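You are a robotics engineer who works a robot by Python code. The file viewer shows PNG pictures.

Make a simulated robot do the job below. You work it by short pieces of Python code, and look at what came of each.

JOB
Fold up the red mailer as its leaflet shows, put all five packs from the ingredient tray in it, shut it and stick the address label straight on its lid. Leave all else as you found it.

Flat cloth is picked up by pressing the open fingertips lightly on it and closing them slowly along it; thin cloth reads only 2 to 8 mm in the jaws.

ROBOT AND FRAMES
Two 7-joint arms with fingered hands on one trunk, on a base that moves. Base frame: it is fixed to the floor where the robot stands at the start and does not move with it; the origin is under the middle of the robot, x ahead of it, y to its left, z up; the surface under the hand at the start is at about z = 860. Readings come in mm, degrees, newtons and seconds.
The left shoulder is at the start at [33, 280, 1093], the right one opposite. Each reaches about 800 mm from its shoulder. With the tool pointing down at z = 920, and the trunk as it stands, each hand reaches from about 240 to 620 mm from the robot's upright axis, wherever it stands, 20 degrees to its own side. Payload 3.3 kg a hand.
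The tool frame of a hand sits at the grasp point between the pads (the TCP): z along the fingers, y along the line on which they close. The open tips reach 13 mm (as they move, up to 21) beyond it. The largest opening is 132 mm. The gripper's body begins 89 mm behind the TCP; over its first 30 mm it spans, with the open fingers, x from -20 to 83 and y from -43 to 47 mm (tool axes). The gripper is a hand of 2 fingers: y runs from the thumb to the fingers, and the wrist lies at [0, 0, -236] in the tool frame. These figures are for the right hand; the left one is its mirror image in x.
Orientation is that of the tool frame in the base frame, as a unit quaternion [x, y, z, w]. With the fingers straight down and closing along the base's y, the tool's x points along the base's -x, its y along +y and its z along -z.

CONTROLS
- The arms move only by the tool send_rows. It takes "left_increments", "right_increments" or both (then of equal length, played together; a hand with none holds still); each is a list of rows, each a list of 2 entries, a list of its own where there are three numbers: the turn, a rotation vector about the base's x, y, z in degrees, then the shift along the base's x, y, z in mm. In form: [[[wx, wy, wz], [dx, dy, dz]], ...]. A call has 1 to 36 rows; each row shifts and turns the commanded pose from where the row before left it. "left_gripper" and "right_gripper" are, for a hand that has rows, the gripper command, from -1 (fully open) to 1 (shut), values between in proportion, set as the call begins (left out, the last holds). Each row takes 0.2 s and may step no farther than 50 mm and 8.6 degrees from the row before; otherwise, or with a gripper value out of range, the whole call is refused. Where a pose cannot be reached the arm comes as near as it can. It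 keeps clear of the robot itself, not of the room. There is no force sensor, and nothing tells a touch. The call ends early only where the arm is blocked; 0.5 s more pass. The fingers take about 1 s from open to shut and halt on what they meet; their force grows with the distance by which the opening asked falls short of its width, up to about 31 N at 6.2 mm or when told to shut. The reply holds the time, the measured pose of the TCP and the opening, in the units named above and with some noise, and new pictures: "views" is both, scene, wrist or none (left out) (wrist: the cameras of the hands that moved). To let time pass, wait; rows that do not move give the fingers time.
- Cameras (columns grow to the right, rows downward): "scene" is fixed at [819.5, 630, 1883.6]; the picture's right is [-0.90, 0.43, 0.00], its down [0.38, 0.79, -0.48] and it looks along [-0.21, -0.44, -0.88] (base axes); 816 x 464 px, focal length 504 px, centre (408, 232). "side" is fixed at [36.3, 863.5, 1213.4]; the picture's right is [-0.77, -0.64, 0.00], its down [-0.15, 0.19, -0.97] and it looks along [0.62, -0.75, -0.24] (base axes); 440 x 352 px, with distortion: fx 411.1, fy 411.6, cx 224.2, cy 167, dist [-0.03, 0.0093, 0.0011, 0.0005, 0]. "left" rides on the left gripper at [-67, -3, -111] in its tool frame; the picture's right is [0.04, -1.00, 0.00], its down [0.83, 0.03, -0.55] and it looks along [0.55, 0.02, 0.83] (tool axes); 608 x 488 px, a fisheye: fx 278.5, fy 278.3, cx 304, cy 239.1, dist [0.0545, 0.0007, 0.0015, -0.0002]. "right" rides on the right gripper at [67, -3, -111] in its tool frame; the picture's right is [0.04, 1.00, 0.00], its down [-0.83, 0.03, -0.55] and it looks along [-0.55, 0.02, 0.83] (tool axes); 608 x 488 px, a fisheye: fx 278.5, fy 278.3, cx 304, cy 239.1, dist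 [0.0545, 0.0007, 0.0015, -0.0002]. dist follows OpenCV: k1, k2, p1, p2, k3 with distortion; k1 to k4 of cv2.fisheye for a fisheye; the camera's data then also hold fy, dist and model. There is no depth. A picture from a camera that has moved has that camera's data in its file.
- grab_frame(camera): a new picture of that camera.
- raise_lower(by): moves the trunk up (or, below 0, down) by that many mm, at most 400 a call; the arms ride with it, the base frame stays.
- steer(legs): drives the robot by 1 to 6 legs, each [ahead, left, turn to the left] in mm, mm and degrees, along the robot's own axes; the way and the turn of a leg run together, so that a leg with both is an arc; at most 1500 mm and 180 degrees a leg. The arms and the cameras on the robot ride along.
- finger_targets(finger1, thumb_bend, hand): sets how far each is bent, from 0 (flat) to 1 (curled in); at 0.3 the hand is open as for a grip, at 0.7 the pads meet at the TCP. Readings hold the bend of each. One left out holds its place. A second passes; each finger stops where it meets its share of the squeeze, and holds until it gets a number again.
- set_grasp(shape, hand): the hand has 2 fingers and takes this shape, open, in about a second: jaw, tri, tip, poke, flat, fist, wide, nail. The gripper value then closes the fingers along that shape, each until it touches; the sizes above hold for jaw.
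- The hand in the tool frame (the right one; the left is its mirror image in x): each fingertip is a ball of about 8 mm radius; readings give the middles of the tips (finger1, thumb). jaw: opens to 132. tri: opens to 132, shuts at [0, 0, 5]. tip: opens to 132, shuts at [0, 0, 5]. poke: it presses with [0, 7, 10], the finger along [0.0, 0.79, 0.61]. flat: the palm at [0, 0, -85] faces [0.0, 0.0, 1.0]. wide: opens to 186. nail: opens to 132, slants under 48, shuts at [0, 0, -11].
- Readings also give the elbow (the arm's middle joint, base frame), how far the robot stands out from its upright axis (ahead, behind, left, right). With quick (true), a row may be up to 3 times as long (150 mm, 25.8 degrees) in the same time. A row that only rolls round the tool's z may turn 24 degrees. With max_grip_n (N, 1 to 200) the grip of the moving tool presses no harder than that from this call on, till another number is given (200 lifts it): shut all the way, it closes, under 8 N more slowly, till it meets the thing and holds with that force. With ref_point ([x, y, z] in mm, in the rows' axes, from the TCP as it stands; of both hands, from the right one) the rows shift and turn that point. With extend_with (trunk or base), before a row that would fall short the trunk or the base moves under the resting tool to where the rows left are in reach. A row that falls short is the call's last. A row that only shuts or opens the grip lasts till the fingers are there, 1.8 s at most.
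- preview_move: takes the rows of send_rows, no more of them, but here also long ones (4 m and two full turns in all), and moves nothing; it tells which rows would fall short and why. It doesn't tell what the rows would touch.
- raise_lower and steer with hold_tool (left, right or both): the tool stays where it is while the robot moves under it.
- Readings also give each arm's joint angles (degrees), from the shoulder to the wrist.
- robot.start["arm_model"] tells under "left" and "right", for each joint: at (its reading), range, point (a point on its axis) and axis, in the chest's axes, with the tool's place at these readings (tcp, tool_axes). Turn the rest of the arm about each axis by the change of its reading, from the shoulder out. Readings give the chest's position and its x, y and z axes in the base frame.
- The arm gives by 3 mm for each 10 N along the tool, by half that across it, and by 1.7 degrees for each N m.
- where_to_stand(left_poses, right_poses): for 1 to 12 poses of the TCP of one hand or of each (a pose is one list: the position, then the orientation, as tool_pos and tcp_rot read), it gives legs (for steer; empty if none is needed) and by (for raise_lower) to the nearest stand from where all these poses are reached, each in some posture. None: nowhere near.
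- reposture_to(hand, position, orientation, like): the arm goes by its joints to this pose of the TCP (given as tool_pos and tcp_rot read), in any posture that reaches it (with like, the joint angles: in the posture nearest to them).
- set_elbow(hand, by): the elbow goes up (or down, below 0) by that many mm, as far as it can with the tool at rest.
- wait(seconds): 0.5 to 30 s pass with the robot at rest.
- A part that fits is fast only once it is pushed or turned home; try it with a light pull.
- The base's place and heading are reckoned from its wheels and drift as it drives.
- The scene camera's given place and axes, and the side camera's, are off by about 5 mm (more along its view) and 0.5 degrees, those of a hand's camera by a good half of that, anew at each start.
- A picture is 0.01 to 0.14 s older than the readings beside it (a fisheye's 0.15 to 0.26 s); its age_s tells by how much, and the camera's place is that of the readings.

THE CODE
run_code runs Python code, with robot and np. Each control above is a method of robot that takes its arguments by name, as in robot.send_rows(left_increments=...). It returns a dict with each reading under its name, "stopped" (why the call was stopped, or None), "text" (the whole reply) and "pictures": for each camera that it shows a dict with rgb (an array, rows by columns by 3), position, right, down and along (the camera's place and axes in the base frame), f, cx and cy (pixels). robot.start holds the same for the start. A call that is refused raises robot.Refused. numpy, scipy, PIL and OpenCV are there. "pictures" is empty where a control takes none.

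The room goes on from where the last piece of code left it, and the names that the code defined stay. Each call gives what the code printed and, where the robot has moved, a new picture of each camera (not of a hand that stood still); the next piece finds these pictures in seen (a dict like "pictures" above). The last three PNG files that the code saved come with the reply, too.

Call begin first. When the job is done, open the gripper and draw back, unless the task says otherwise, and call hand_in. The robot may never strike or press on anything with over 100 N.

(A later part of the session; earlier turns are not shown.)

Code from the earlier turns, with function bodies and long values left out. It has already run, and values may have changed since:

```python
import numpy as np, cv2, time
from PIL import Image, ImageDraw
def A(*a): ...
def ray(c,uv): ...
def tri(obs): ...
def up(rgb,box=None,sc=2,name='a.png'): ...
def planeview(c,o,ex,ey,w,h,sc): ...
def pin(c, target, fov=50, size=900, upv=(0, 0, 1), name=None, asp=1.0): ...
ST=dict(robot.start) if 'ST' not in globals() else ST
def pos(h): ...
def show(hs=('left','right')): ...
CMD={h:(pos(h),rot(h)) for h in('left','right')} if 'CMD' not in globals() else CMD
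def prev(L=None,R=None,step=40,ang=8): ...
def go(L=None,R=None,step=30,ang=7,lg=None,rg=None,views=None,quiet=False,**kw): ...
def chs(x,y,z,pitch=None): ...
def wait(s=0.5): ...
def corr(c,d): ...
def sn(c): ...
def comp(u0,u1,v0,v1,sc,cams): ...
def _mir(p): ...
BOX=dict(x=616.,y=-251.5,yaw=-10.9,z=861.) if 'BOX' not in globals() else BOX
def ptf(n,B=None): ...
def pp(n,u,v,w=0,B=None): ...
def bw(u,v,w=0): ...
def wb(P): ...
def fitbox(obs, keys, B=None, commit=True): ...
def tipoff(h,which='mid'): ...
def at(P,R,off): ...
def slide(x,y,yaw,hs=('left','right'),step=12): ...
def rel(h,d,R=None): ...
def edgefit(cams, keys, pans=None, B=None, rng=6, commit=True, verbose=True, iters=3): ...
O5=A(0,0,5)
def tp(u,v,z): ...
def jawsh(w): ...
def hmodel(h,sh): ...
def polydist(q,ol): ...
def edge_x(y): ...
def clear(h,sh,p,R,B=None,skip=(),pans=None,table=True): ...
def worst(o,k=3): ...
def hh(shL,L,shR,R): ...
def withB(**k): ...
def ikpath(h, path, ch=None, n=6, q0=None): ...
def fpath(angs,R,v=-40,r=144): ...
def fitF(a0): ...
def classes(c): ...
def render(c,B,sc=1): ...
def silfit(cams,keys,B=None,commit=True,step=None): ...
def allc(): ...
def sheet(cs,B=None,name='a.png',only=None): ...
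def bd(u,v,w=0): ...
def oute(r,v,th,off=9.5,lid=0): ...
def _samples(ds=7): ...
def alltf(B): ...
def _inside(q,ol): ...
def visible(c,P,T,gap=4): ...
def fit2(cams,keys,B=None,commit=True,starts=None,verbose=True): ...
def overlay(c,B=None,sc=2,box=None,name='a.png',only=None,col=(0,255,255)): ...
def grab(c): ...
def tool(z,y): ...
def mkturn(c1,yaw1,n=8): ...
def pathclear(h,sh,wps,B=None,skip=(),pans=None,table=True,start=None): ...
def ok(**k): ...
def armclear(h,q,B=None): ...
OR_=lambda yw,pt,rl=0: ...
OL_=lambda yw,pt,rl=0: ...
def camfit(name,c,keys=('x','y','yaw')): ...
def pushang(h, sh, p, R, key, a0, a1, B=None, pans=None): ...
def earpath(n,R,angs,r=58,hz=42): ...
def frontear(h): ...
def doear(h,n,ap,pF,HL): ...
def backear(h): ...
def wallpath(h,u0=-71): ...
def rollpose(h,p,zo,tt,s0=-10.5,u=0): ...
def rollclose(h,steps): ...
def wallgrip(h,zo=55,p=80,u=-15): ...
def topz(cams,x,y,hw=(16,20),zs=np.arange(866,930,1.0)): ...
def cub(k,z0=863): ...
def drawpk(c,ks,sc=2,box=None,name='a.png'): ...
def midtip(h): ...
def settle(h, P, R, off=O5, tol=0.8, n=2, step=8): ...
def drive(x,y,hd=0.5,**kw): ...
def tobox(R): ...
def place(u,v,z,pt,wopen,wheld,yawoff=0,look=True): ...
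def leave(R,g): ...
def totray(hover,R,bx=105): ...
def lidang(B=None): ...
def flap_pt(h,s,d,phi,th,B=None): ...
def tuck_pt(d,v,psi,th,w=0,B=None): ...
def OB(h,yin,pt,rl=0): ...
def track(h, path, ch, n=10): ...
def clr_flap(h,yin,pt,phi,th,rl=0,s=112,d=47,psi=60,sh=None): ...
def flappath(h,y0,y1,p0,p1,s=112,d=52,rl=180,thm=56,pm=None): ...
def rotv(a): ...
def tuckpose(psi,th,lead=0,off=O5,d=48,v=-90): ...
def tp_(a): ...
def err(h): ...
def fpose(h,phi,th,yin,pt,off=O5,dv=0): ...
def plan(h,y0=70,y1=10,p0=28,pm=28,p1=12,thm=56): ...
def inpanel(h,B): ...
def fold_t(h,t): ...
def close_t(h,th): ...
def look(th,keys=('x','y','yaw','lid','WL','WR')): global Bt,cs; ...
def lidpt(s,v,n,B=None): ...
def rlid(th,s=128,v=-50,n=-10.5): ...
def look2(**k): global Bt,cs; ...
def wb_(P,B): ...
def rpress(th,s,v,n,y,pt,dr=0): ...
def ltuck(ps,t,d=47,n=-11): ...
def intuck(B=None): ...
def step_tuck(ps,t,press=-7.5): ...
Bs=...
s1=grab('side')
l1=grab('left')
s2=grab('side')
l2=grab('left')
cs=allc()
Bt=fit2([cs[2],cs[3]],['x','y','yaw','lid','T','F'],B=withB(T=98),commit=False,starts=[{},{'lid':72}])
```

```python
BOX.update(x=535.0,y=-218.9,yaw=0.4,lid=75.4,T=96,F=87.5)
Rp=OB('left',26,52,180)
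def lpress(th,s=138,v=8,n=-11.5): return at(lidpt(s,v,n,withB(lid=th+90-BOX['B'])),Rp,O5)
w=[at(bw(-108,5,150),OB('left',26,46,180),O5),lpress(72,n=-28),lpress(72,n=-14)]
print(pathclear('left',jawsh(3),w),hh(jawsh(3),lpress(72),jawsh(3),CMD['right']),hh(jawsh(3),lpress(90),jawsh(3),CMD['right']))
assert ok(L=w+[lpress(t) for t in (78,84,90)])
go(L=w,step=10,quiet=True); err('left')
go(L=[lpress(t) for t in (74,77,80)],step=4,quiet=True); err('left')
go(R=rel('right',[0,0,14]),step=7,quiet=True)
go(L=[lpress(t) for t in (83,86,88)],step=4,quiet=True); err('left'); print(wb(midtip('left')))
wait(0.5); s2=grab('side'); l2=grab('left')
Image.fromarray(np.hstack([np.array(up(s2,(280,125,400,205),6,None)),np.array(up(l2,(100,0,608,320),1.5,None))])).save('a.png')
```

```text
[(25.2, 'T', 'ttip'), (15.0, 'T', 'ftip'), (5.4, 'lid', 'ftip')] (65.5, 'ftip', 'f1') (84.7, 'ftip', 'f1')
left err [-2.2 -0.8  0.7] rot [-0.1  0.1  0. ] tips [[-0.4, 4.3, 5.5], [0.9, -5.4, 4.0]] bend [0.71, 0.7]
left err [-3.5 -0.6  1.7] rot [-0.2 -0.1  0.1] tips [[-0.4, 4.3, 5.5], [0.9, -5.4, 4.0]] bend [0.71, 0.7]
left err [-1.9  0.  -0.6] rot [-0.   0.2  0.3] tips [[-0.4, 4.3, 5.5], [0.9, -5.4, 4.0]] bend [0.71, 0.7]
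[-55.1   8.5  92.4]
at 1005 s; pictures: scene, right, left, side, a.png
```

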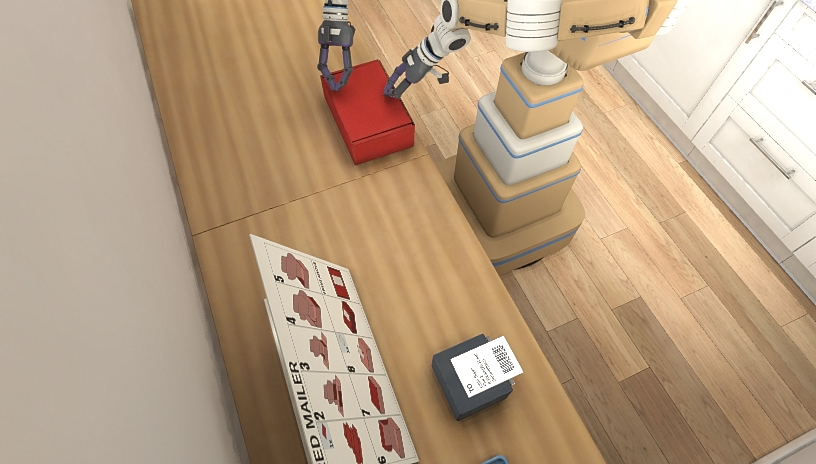

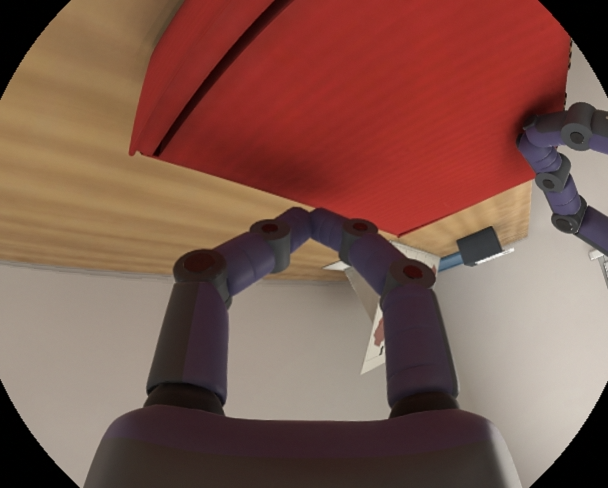

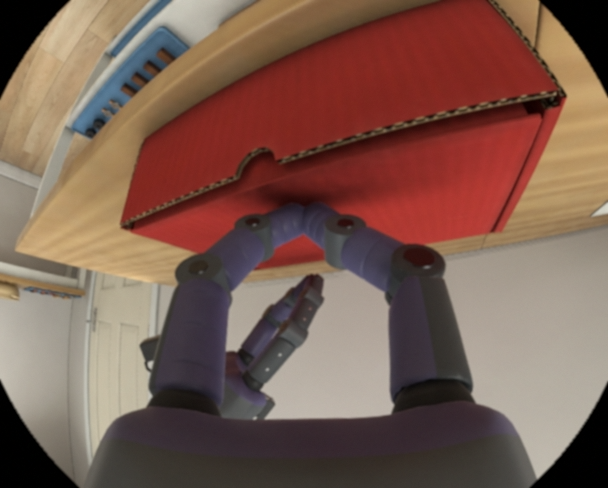

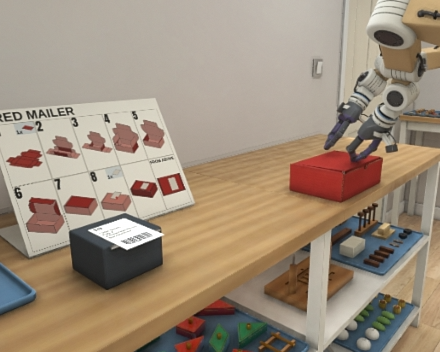

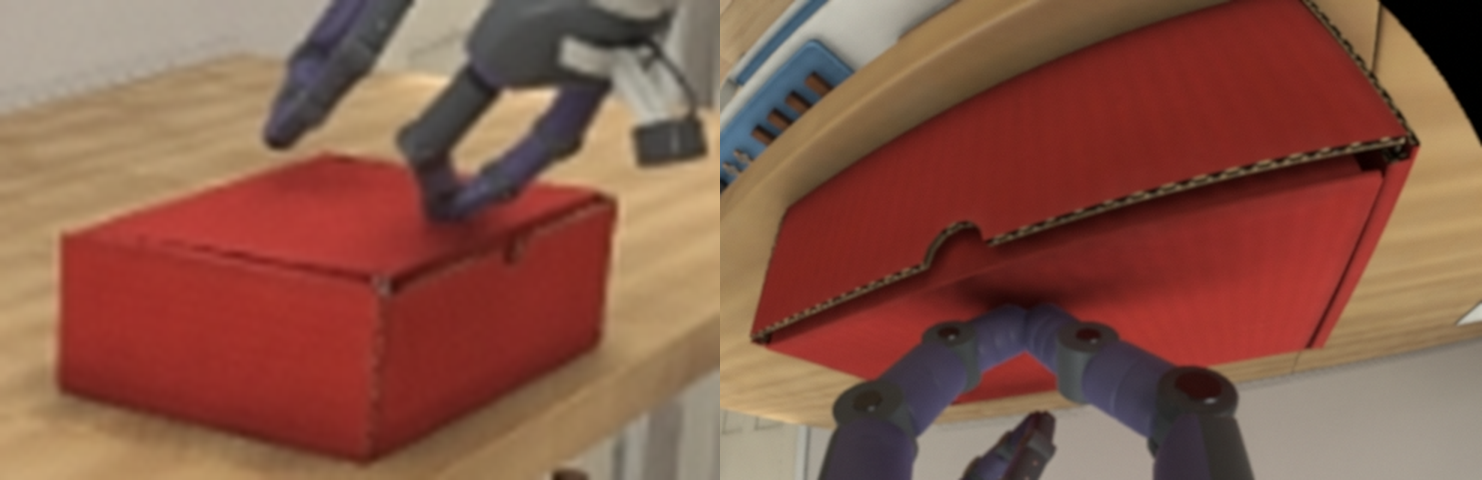

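```python
for i in range(8):
    go(L=rel('left',[0,0,-2]),step=3,quiet=True); e=pos('left')-CMD['left'][0]; print(wb(midtip('left')),e)
    if e[2]>2.6: break
wait(0.7); s1=grab('side'); l1=grab('left'); r1=grab('right')
go(L=rel('left',[0,0,25]),step=6,quiet=True); wait(2); s2=grab('side'); l2=grab('left'); r2=grab('right')
Image.fromarray(np.vstack([np.hstack([np.array(up(s,(280,125,400,205),6,None)),np.array(up(l,(100,0,608,320),1.5,None))]) for s,l in((s1,l1),(s2,l2))])).save('a.png')
for l,r_ in((l1,r1),(l2,r2)): Bt=fit2([l,r_],['x','y','yaw','lid'],B=withB(T=88,lid=93),commit=False,starts=[{},{'lid':90}]); print(lidang(Bt))
```

```text
[-54.5   7.8  93.2] [-1.3 -0.7  2.2]
[-56.4   7.6  87.9] [-2.8 -1.  -1.3]
[-56.4   7.1  88. ] [-2.2 -0.7  0.5]
[-56.5   7.4  85.6] [-2.3 -0.4  0.1]
[-56.    7.7  85.2] [-2.2 -0.6  1.8]
left err [-2.2 -0.5  3.7] ang 0.6
[-56.    7.8  85.1] [-2.2 -0.5  3.7]
{'x': 536.1, 'y': -215.7, 'yaw': 0.1, 'lid': 90.7} score [1.31, 1.29]
87.69999999999999
{'x': 535.8, 'y': -217.0, 'yaw': 0.2, 'lid': 90.1} score [1.46, 1.33]
87.1
at 1012 s; pictures: scene, left, side, a.png
```

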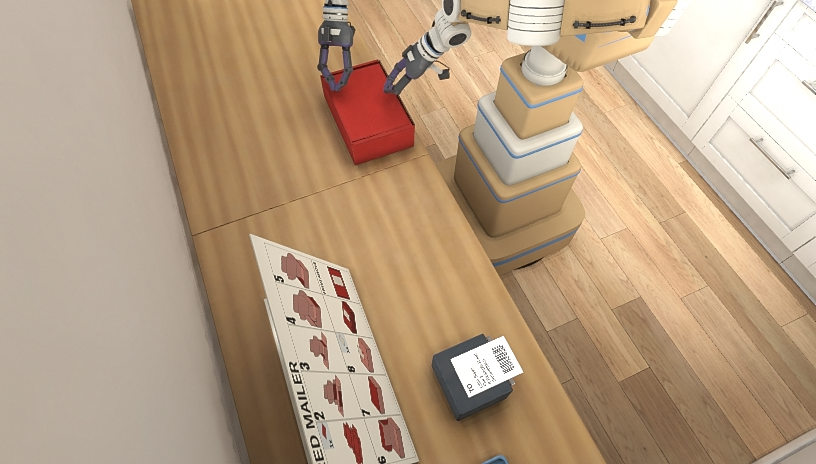

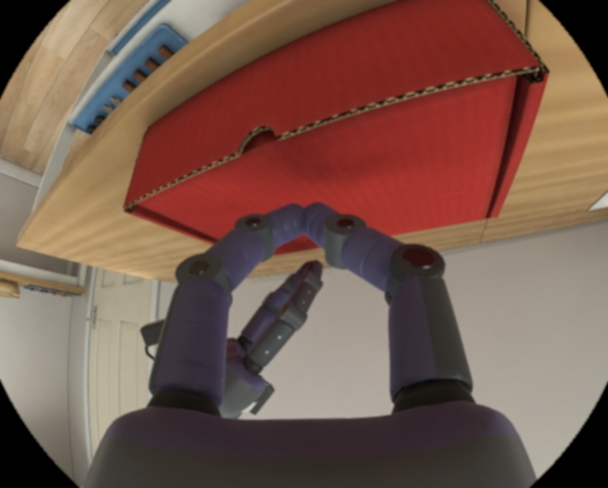

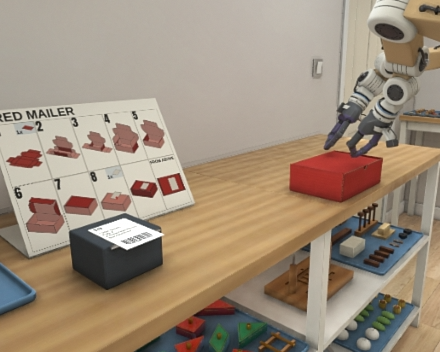

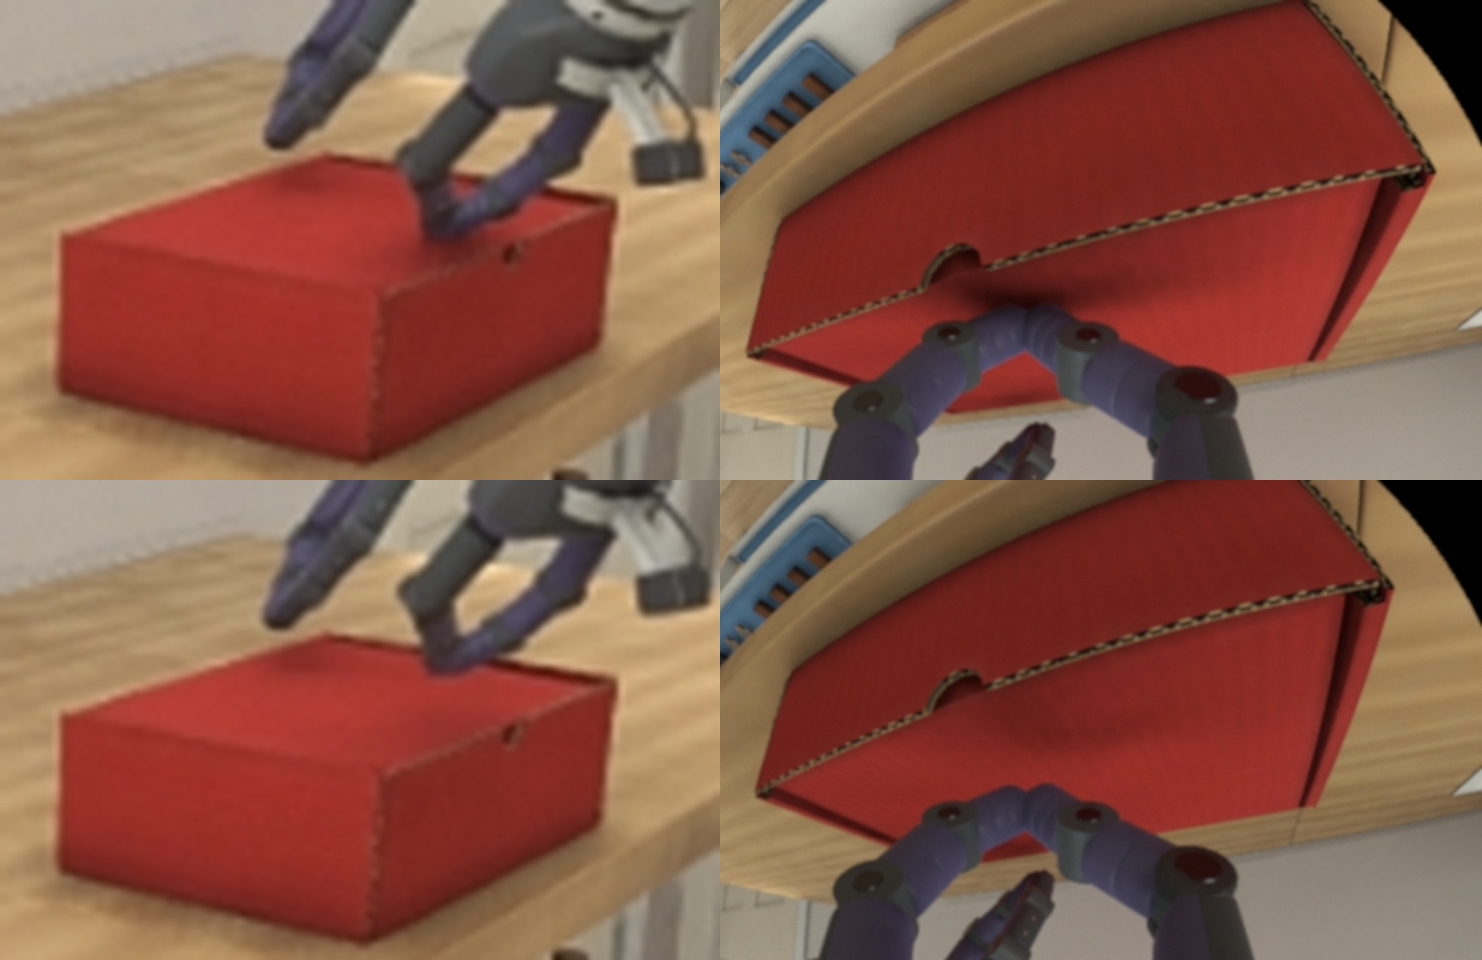

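```python
BOX.update(x=535.5,y=-218,yaw=0.3,lid=94.5,T=88)
wl=[(tp(-40,60,1060),OB('left',26,55,180)),(tp(-40,110,1060),OB('left',15,55,90)),(tp(-40,100,1040),OB('left',5,55,10))]
wr=[(tp(40,-90,1040),CMD['right'][1]),(tp(-20,-230,1080),OB('right',60,50,180)),(tp(-40,-250,1080),OB('right',60,45,-90))]
print(prev(L=wl,R=wr).split('\n')[0][:300])
for sg in (90,-90): print(sg,prev(R=wr[:2]+[(tp(-40,-250,1080),OB('right',60,45,sg))]).split('\n')[0][:200])
print(prev(L=wl).split('\n')[0][:200])
```

```text
every row is in reach
90 every row is in reach
-90 every row is in reach
every row is in reach
at 1012 s; pictures: scene, side
```

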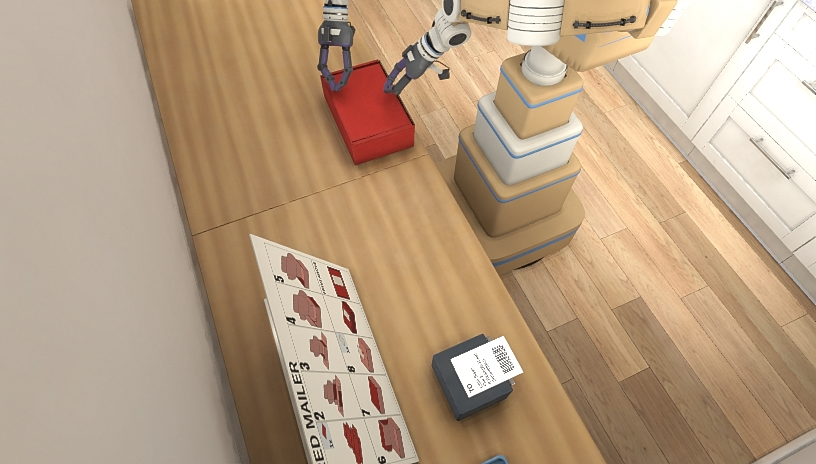

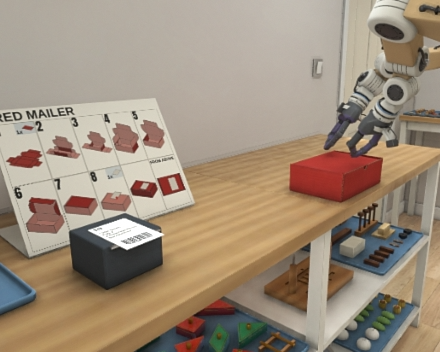

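```python
wr+= [(tp(-60,-270,1100),OB('right',85,38,-10))]
assert ok(L=wl,R=wr); go(L=wl,R=wr,lg=-1,rg=0.7)
w=at(tp(-10,0,1010),OB('left',5,57,0),O5)
if ok(L=w): go(L=w)
wait(0.5); cs=allc()
Image.fromarray(planeview(cs[3],tp(110,150,937),bd(0,-1),bd(-1,0),300,220,4)).save('a.png')
up(cs[2],(200,0,560,260),3,'b.png');
```

```text
left err [-2.8 -2.3  0.9] ang 0.2
right err [ 0.3  3.9 -2. ] ang 0.2
left [ 492.2 -120.5 1040.9] z [0.57, -0.05, -0.82] y [-0.06, 0.99, -0.1] w 131.8 J [124, 5, -126, 102, -51, -9, -81] el [252.0, 56.0, 1399.0]
right [ 477.2 -484.4 1098. ] z [0.06, 0.79, -0.62] y [0.99, 0.03, 0.13] w 20.6 J [98, 49, -88, 64, -74, 48, 113] el [234.0, -708.0, 1282.0]
left err [-1.  -0.9  1.5] ang 0.1
left [ 521.8 -218.7 1015.7] z [0.54, -0.05, -0.84] y [0.08, 1.0, -0.0] w 131.8 J [113, -13, -120, 72, -57, -2, -98] el [266.0, -34.0, 1342.0]
at 1024 s; pictures: scene, right, left, side, a.png, b.png
```

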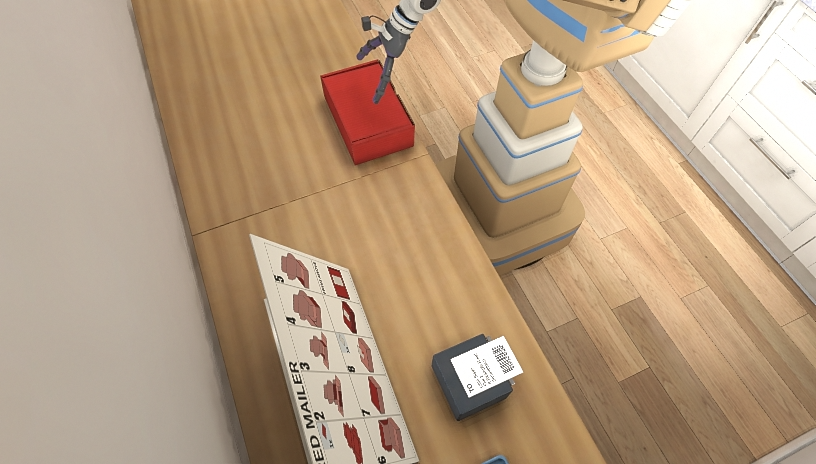

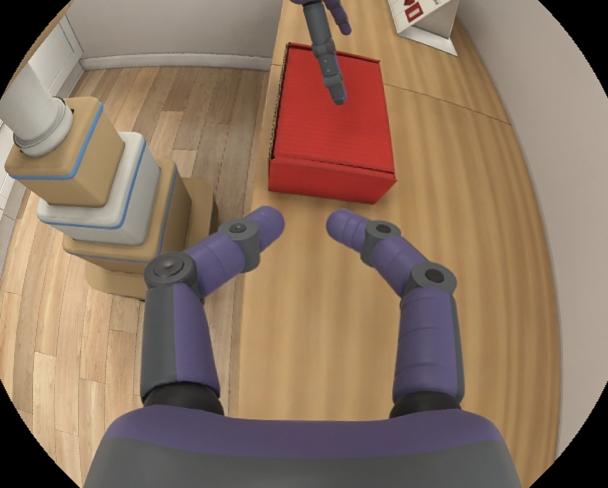

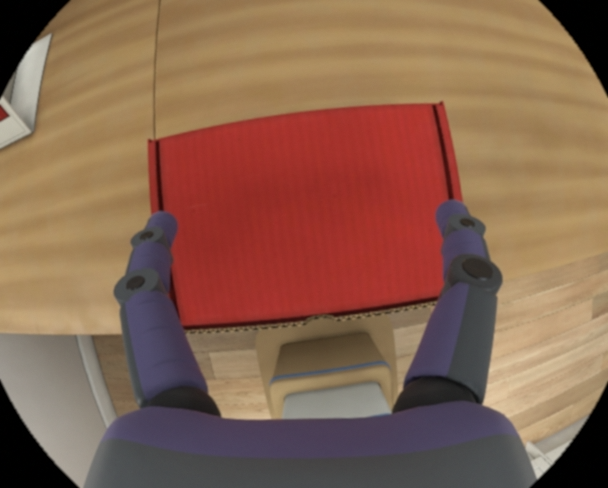

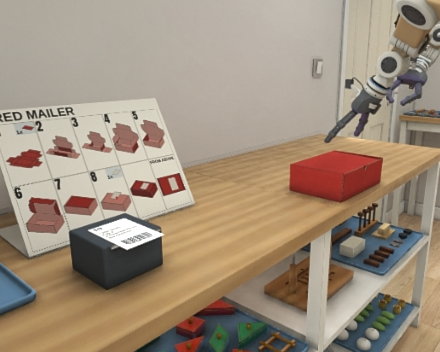

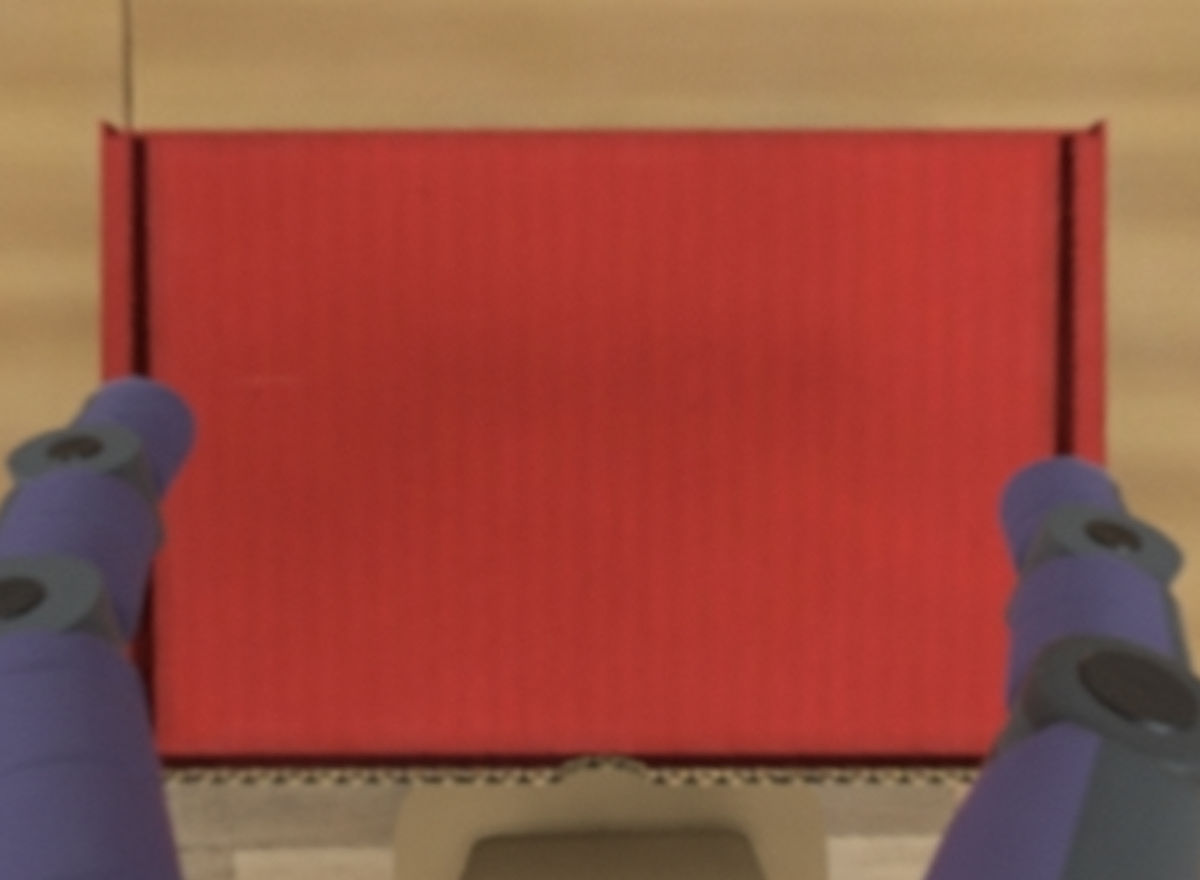

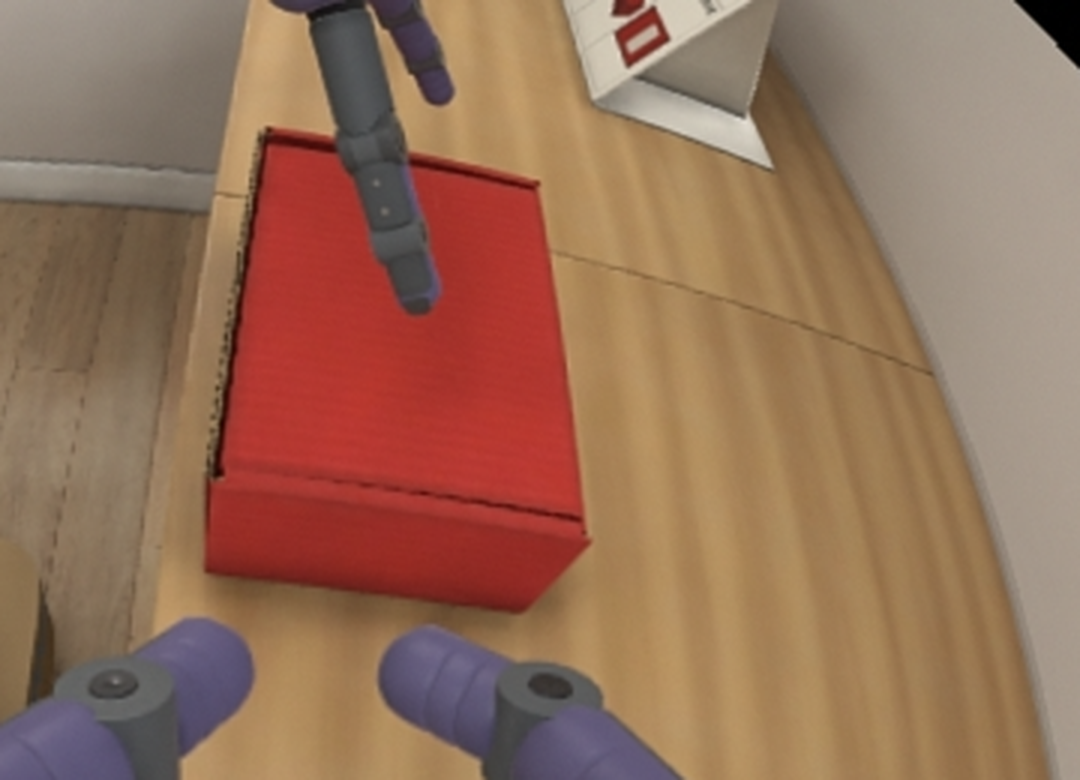

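```python
go(L=at(tp(-20,170,1050),OB('left',0,55,0),O5),step=30,quiet=True)
drive(0,280,hd=ST['robot x, y, heading'][2]); show()
cs=allc(); up(cs[3],None,1.7,'a.png'); up(cs[2],(250,0,500,150),5,'b.png');
```

```text
leg [ 30. 517.   0.] stopped None base [2.4, 290.4, 2.5] chest [7.2, 290.7, 1246.6] out [548.0, 298.0, 406.0, 546.0]
left [ 523.1  481.  1055.7] z [0.57, 0.01, -0.82] y [-0.02, 1.0, -0.0] w 131.8 J [122, 17, -121, 102, -58, -10, -98] el [257.0, 645.0, 1383.0]
right [ 493.2   44.1 1098.7] z [0.05, 0.79, -0.62] y [0.99, 0.04, 0.14] w 20.9 J [100, 50, -91, 65, -71, 50, 115] el [252.0, -181.0, 1283.0]
at 1029 s; pictures: scene, right, left, side, a.png, b.png
```

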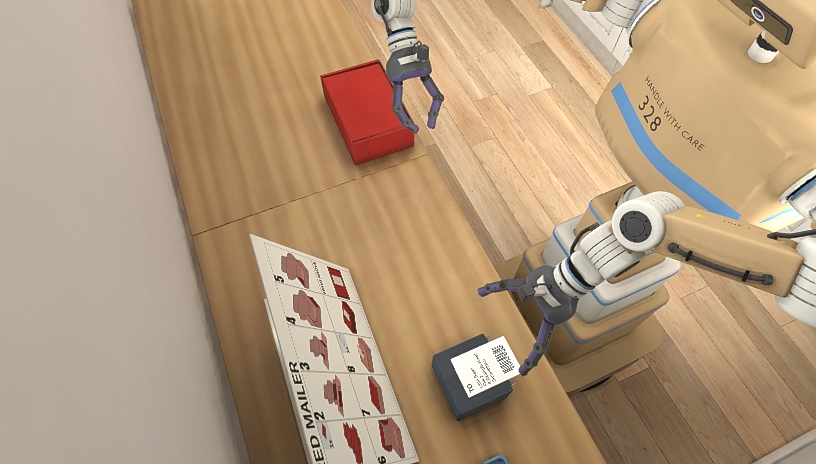

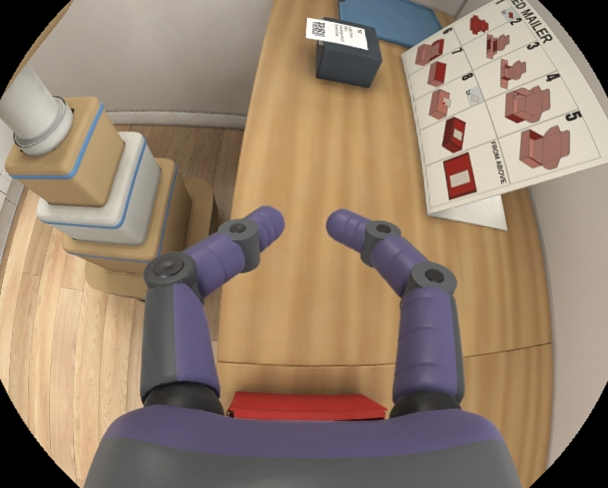

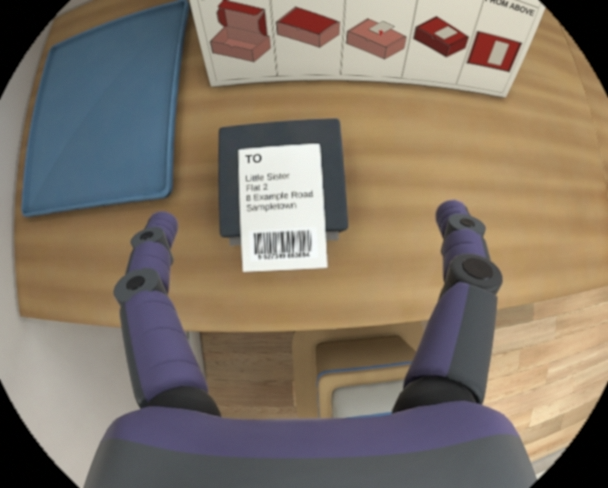

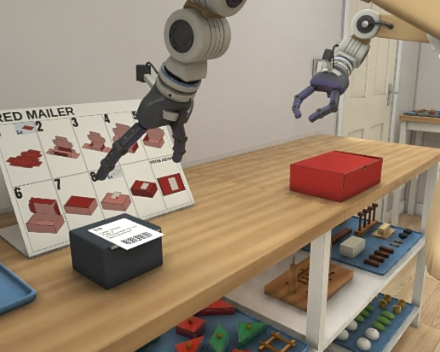

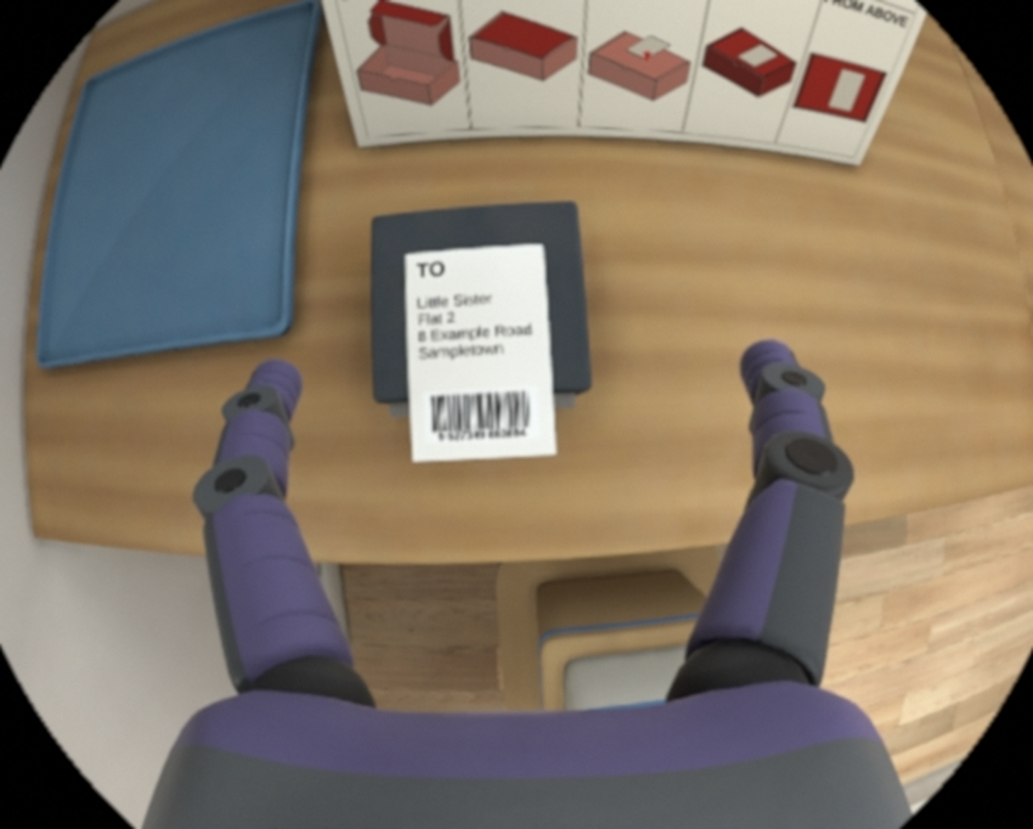

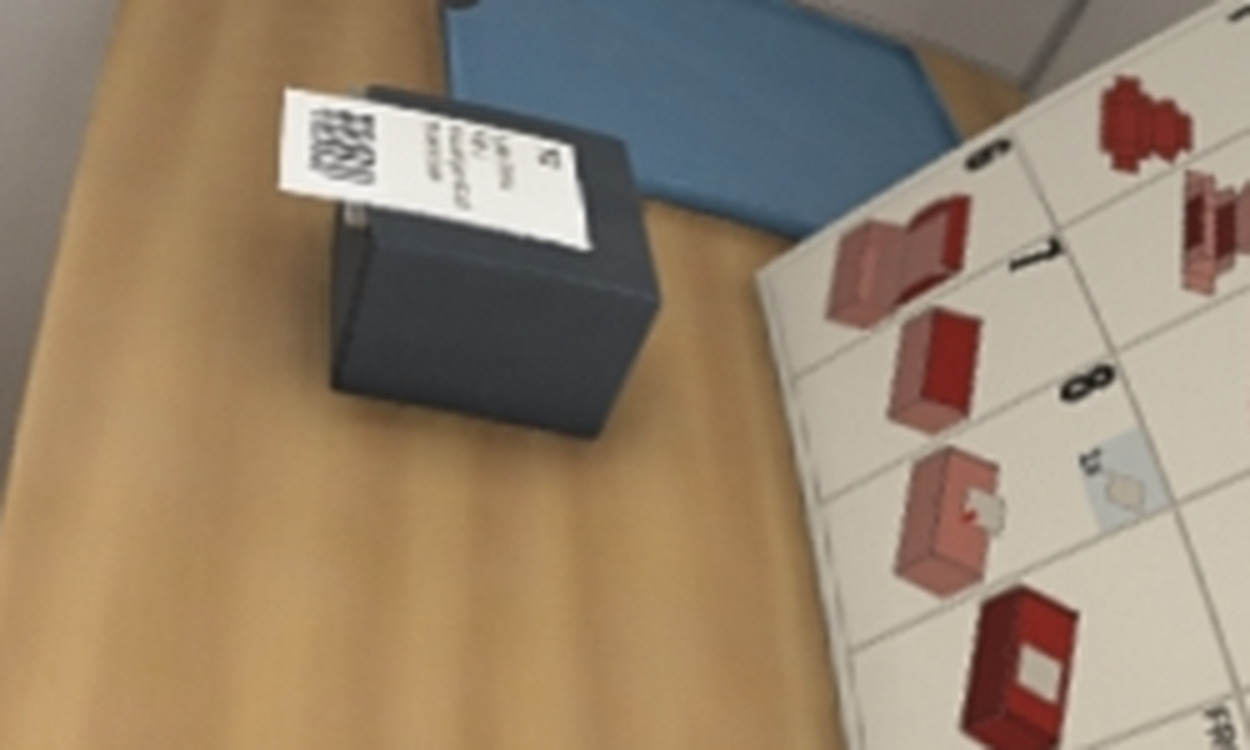

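```python
cL0,cR0=cs[3],cs[2]
w=[(A(560,400,1060),OL_(10,40)),(A(650,270,1010),OL_(22,18))]
t=prev(L=w); print(t.split('\n')[0][:200])
if 'every row' in t:
    go(L=w,step=25); wait(0.5); cs=allc(); up(cs[3],None,1.7,'a.png')
```

```text
every row is in reach
left err [-0.5  0.9  0.2] ang 0.4
left [ 649.5  270.9 1010.2] z [0.88, -0.36, -0.31] y [0.38, 0.93, -0.0] w 131.8 J [90, -5, -130, 63, -2, -37, -141] el [298.0, 536.0, 1232.0]
at 1032 s; pictures: scene, left, side, a.png
```

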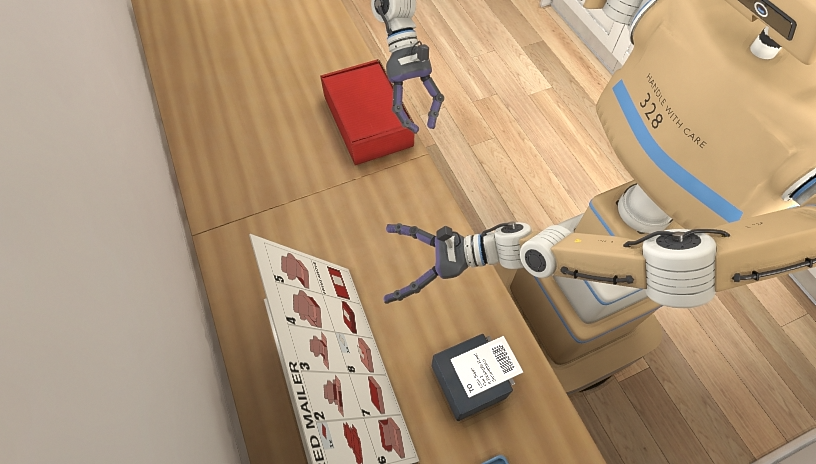

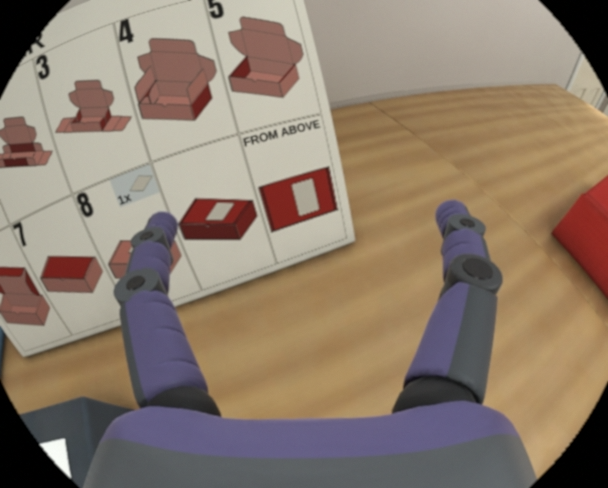

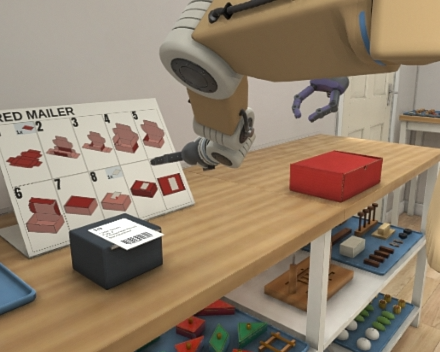

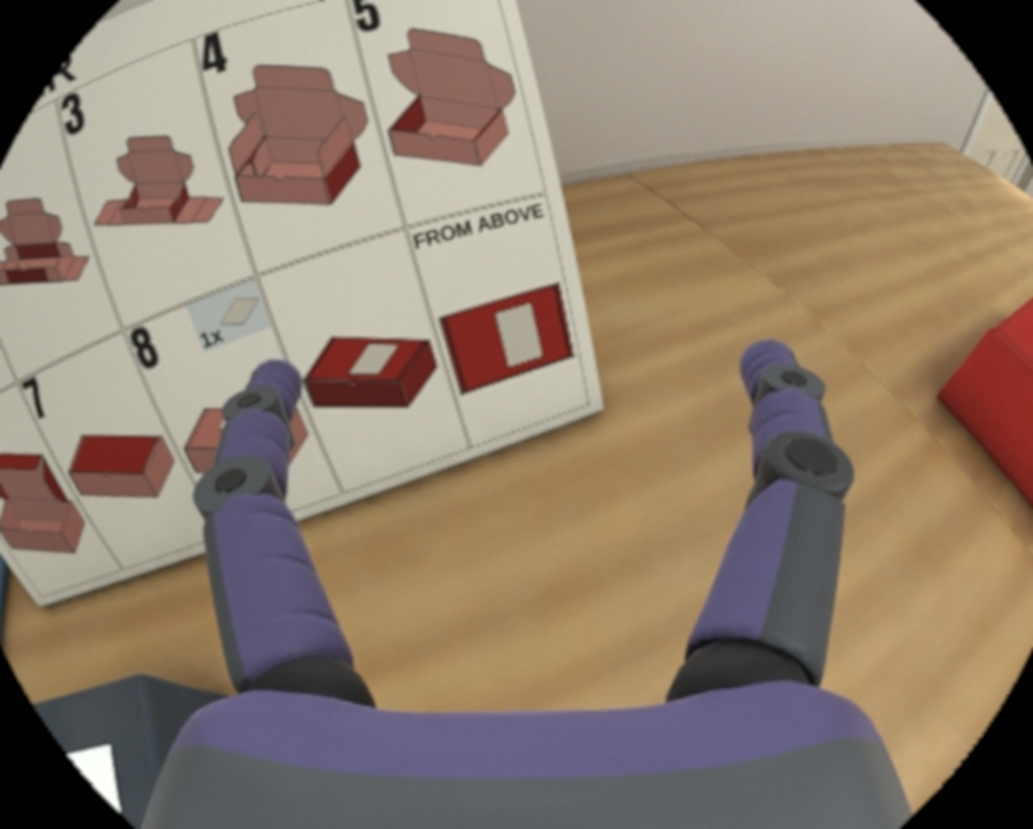

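```python
c=cs[3]; tgt=c['position']+250*ray(c,(270,205))[0]
v=pin(c,tgt,fov=24,size=700,asp=2.0,name='a.png')
```

```text
at 1032 s; pictures: a.png
```

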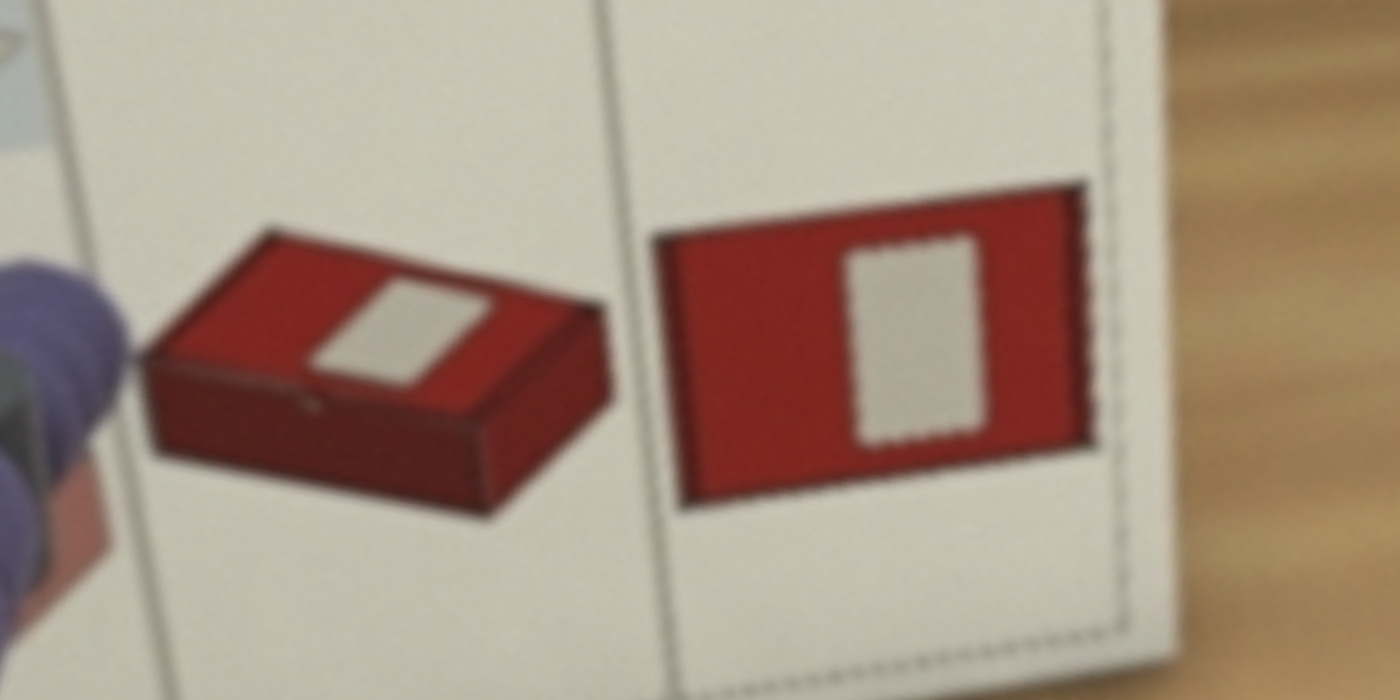

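```python
src_=np.float32([[652,233],[1088,180],[1097,446],[681,511]]); dst=np.float32([[81.5,126],[81.5,-126],[-81.5,-126],[-81.5,126]])
Hm=cv2.getPerspectiveTransform(src_,dst)
lab=cv2.perspectiveTransform(np.float32([[[843,250],[977,234],[988,430],[858,448]]]),Hm)[0]; print(lab,lab.mean(0))
H2=cv2.getPerspectiveTransform(np.float32([[270,228],[606,305],[480,422],[140,357]]),dst)
l2=cv2.perspectiveTransform(np.float32([[[398,276],[495,299],[408,388],[306,366]]]),H2)[0]; print(l2,l2.mean(0))
# label corners on the printer
pl=[(238.3,149.0),(320.2,143.5),(327.3,267.3),(242.7,271.5)]
pr_=[(250+573/5,145/5),(250+592/5,248/5),(250+278/5,188/5),(250+287/5,88/5)]
for a,b in zip(pl,pr_): print(tri([(cL0,a),(cR0,b)]))
```

```text
[[ 58.6  20.7]
 [ 58.  -57.9]
 [-60.9 -58.4]
 [-59.8  20.5]] [ -1.  -18.8]
[[ 62.   23.6]
 [ 60.7 -50.7]
 [-58.3 -55.2]
 [-56.1  22.8]] [  2.1 -14.9]
(array([606.4, 544.4, 936.6]), [0.1, 0.1])
(array([608.4, 467.8, 936.9]), [0.0, 0.0])
(array([494.3, 464.3, 935.6]), [0.8, 0.8])
(array([492.1, 540.4, 936.2]), [0.3, 0.3])
at 1032 s; pictures: none, as the robot has not moved
```

```python
LC=np.array([[606.4,544.4,936.4],[608.4,467.8,936.4],[494.3,464.3,936.2],[492.1,540.4,936.2]]); LA=1.8
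print(tri([(cL0,(338,239)),(cR0,(250+347/5,222/5))]),tri([(cL0,(347,229)),(cR0,(250+372/5,228/5))]))
go(L=[(A(560,400,1060),OL_(10,40)),(A(470,480,1060),OL_(15,40))],step=30,quiet=True)
PP=A(503,502.7,936.3)
for bx,cz in ((0,1250),(-60,1250),(0,1170),(-60,1170),(40,1330)):
  for yw in (0,30,50):
    for rl in (90,-90):
        R_=OL_(yw,2,rl); path=[at(PP-60*R_.as_matrix()[:,2]+A(0,0,20),R_,O5),at(PP,R_,O5),at(PP+A(0,0,60),R_,O5)]
        r=track('left',path,chs(bx,290,cz),n=6)
        print(bx,cz,yw,rl,[(m,np.round(q[1][0]).astype(int).tolist(),q[1][1].round().tolist()) for m,q in r[:1]])
```

```text
(array([519.6, 454. , 933.2]), [0.6, 0.6]) (array([527.9, 446.2, 937.6]), [0.8, 0.8])
0 1250 0 90 [(3, [-11, -10, -5, 103, 3, -3, 169], [-7.0, 516.0, 965.0])]
0 1250 0 -90 [(14, [-11, -9, -6, 103, 5, -3, -10], [-7.0, 521.0, 964.0])]
0 1250 30 90 [(14, [31, 50, -82, 95, 40, 1, -127], [130.0, 776.0, 1073.0])]
0 1250 30 -90 [(14, [6, -9, 38, 91, -67, -11, -5], [73.0, 541.0, 964.0])]
0 1250 50 90 [(14, [29, 50, -62, 81, 10, 31, -127], [131.0, 778.0, 1076.0])]
0 1250 50 -90 [(14, [15, 18, 15, 70, -69, 11, 3], [119.0, 667.0, 992.0])]
-60 1250 0 90 [(8, [18, 20, -56, 87, 48, -16, -156], [60.0, 649.0, 986.0])]
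-60 1250 0 -90 [(14, [1, -9, -5, 91, 5, -3, -9], [-7.0, 522.0, 963.0])]
-60 1250 30 90 [(14, [44, 44, -94, 81, 41, 1, -115], [120.0, 752.0, 1084.0])]
-60 1250 30 -90 [(14, [15, -4, 32, 76, -59, -10, -8], [60.0, 564.0, 974.0])]
-60 1250 50 90 [(14, [37, 41, -61, 64, 2, 37, -128], [115.0, 743.0, 1070.0])]
-60 1250 50 -90 [(14, [33, 20, 7, 42, -69, 14, -7], [132.0, 671.0, 1034.0])]
0 1170 0 90 [(8, [-10, -14, -5, 120, 3, -20, 164], [-2.0, 495.0, 889.0])]
0 1170 0 -90 [(8, [-10, -15, -5, 120, 2, -20, -16], [-2.0, 492.0, 890.0])]
0 1170 30 90 [(14, [46, 60, -92, 113, 40, -11, -126], [146.0, 808.0, 1047.0])]
0 1170 30 -90 [(14, [3, 0, 24, 111, -57, -15, 19], [61.0, 583.0, 880.0])]
0 1170 50 90 [(14, [34, 61, -61, 99, 8, 21, -121], [127.0, 811.0, 1038.0])]
0 1170 50 -90 [(14, [15, 19, 18, 91, -70, 4, 23], [117.0, 674.0, 912.0])]
-60 1170 0 90 [(8, [2, -15, -2, 108, 3, -20, 164], [-2.0, 493.0, 889.0])]
-60 1170 0 -90 [(14, [3, -9, -8, 108, 9, -20, -12], [-0.0, 520.0, 884.0])]
-60 1170 30 90 [(14, [58, 54, -100, 99, 37, -9, -115], [128.0, 787.0, 1058.0])]
-60 1170 30 -90 [(14, [15, -1, 25, 97, -57, -17, 12], [58.0, 578.0, 892.0])]
-60 1170 50 90 [(14, [42, 51, -60, 83, 0, 26, -121], [108.0, 782.0, 1025.0])]
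-60 1170 50 -90 [(14, [29, 19, 13, 72, -69, 4, 15], [114.0, 672.0, 938.0])]
40 1330 0 90 [(8, [6, 21, -67, 81, 63, -4, -151], [105.0, 649.0, 1052.0])]
40 1330 0 -90 [(14, [-16, -9, -4, 89, 1, 15, -9], [12.0, 522.0, 1047.0])]
40 1330 30 90 [(14, [10, 40, -63, 82, 33, 17, -136], [116.0, 738.0, 1098.0])]
40 1330 30 -90 [(14, [2, -8, 42, 73, -70, -2, -22], [94.0, 549.0, 1041.0])]
40 1330 50 90 [(14, [25, 44, -76, 67, 28, 39, -123], [167.0, 751.0, 1126.0])]
40 1330 50 -90 [(14, [13, 20, 8, 51, -69, 23, -14], [151.0, 672.0, 1071.0])]
at 1035 s; pictures: scene, left, side
```

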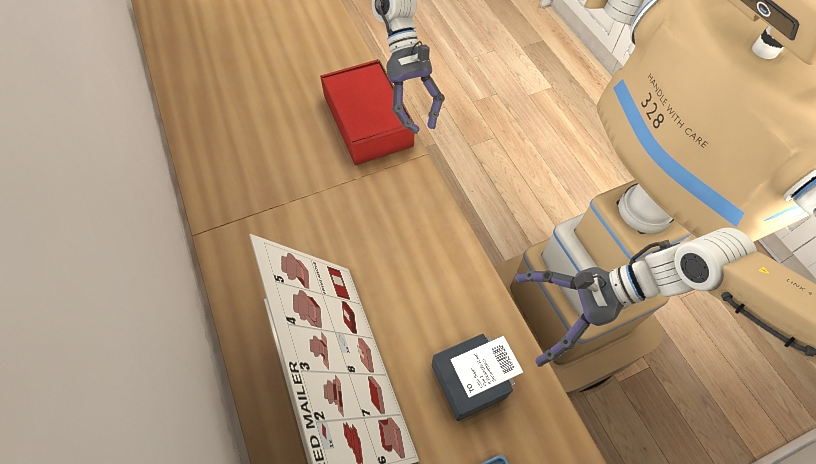

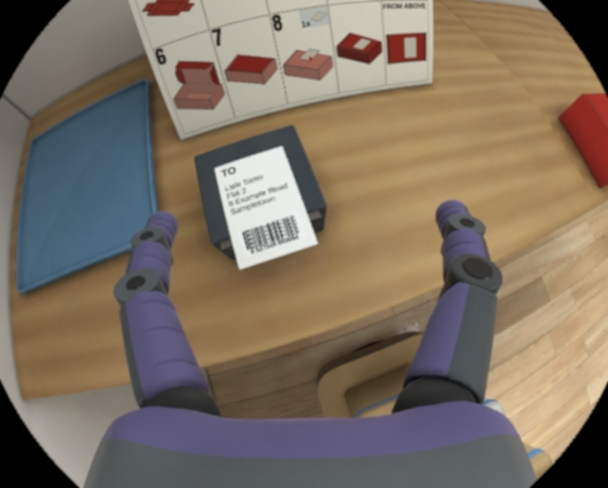

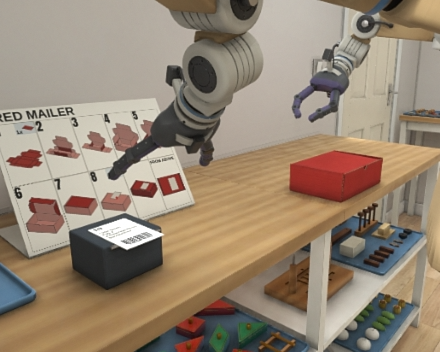

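```python
RL=OL_(30-LA,0,90); zl=RL.as_matrix()[:,2]
w=[(A(450,540,1030),OL_(28,25,45)),(A(440,540,985),OL_(28,8,90)),at(PP-45*zl,RL,O5)]
assert ok(L=w+[at(PP,RL,O5)]); go(L=w,lg=0.6,step=20); print(ST['stands out'])
wr=[(A(520,250,1040),OR_(85,25,0)),(A(530,330,1010),OR_(86,18,0))]
if ok(R=wr): go(R=wr,rg=-1)
wait(0.5); cs=allc(); up(cs[3],None,1.7,'a.png'); up(cs[2],None,1.7,'b.png');
```

```text
left err [-0.8  1.9  0.7] ang 0.3
left [458.1 528.2 937. ] z [0.88, -0.47, 0.0] y [0.0, -0.0, -1.0] w 25.8 J [44, 50, -113, 95, 62, -2, -122] el [136.0, 784.0, 1096.0]
[539.0, 298.0, 558.0, 544.0]
right err [2.5 4.9 1. ] ang 0.4
right [ 532.5  334.9 1011. ] z [0.06, 0.95, -0.31] y [1.0, -0.07, 0.0] w 131.4 J [70, 16, -74, 52, -39, 35, 134] el [306.0, -31.0, 1160.0]
at 1043 s; pictures: scene, right, left, side, a.png, b.png
```

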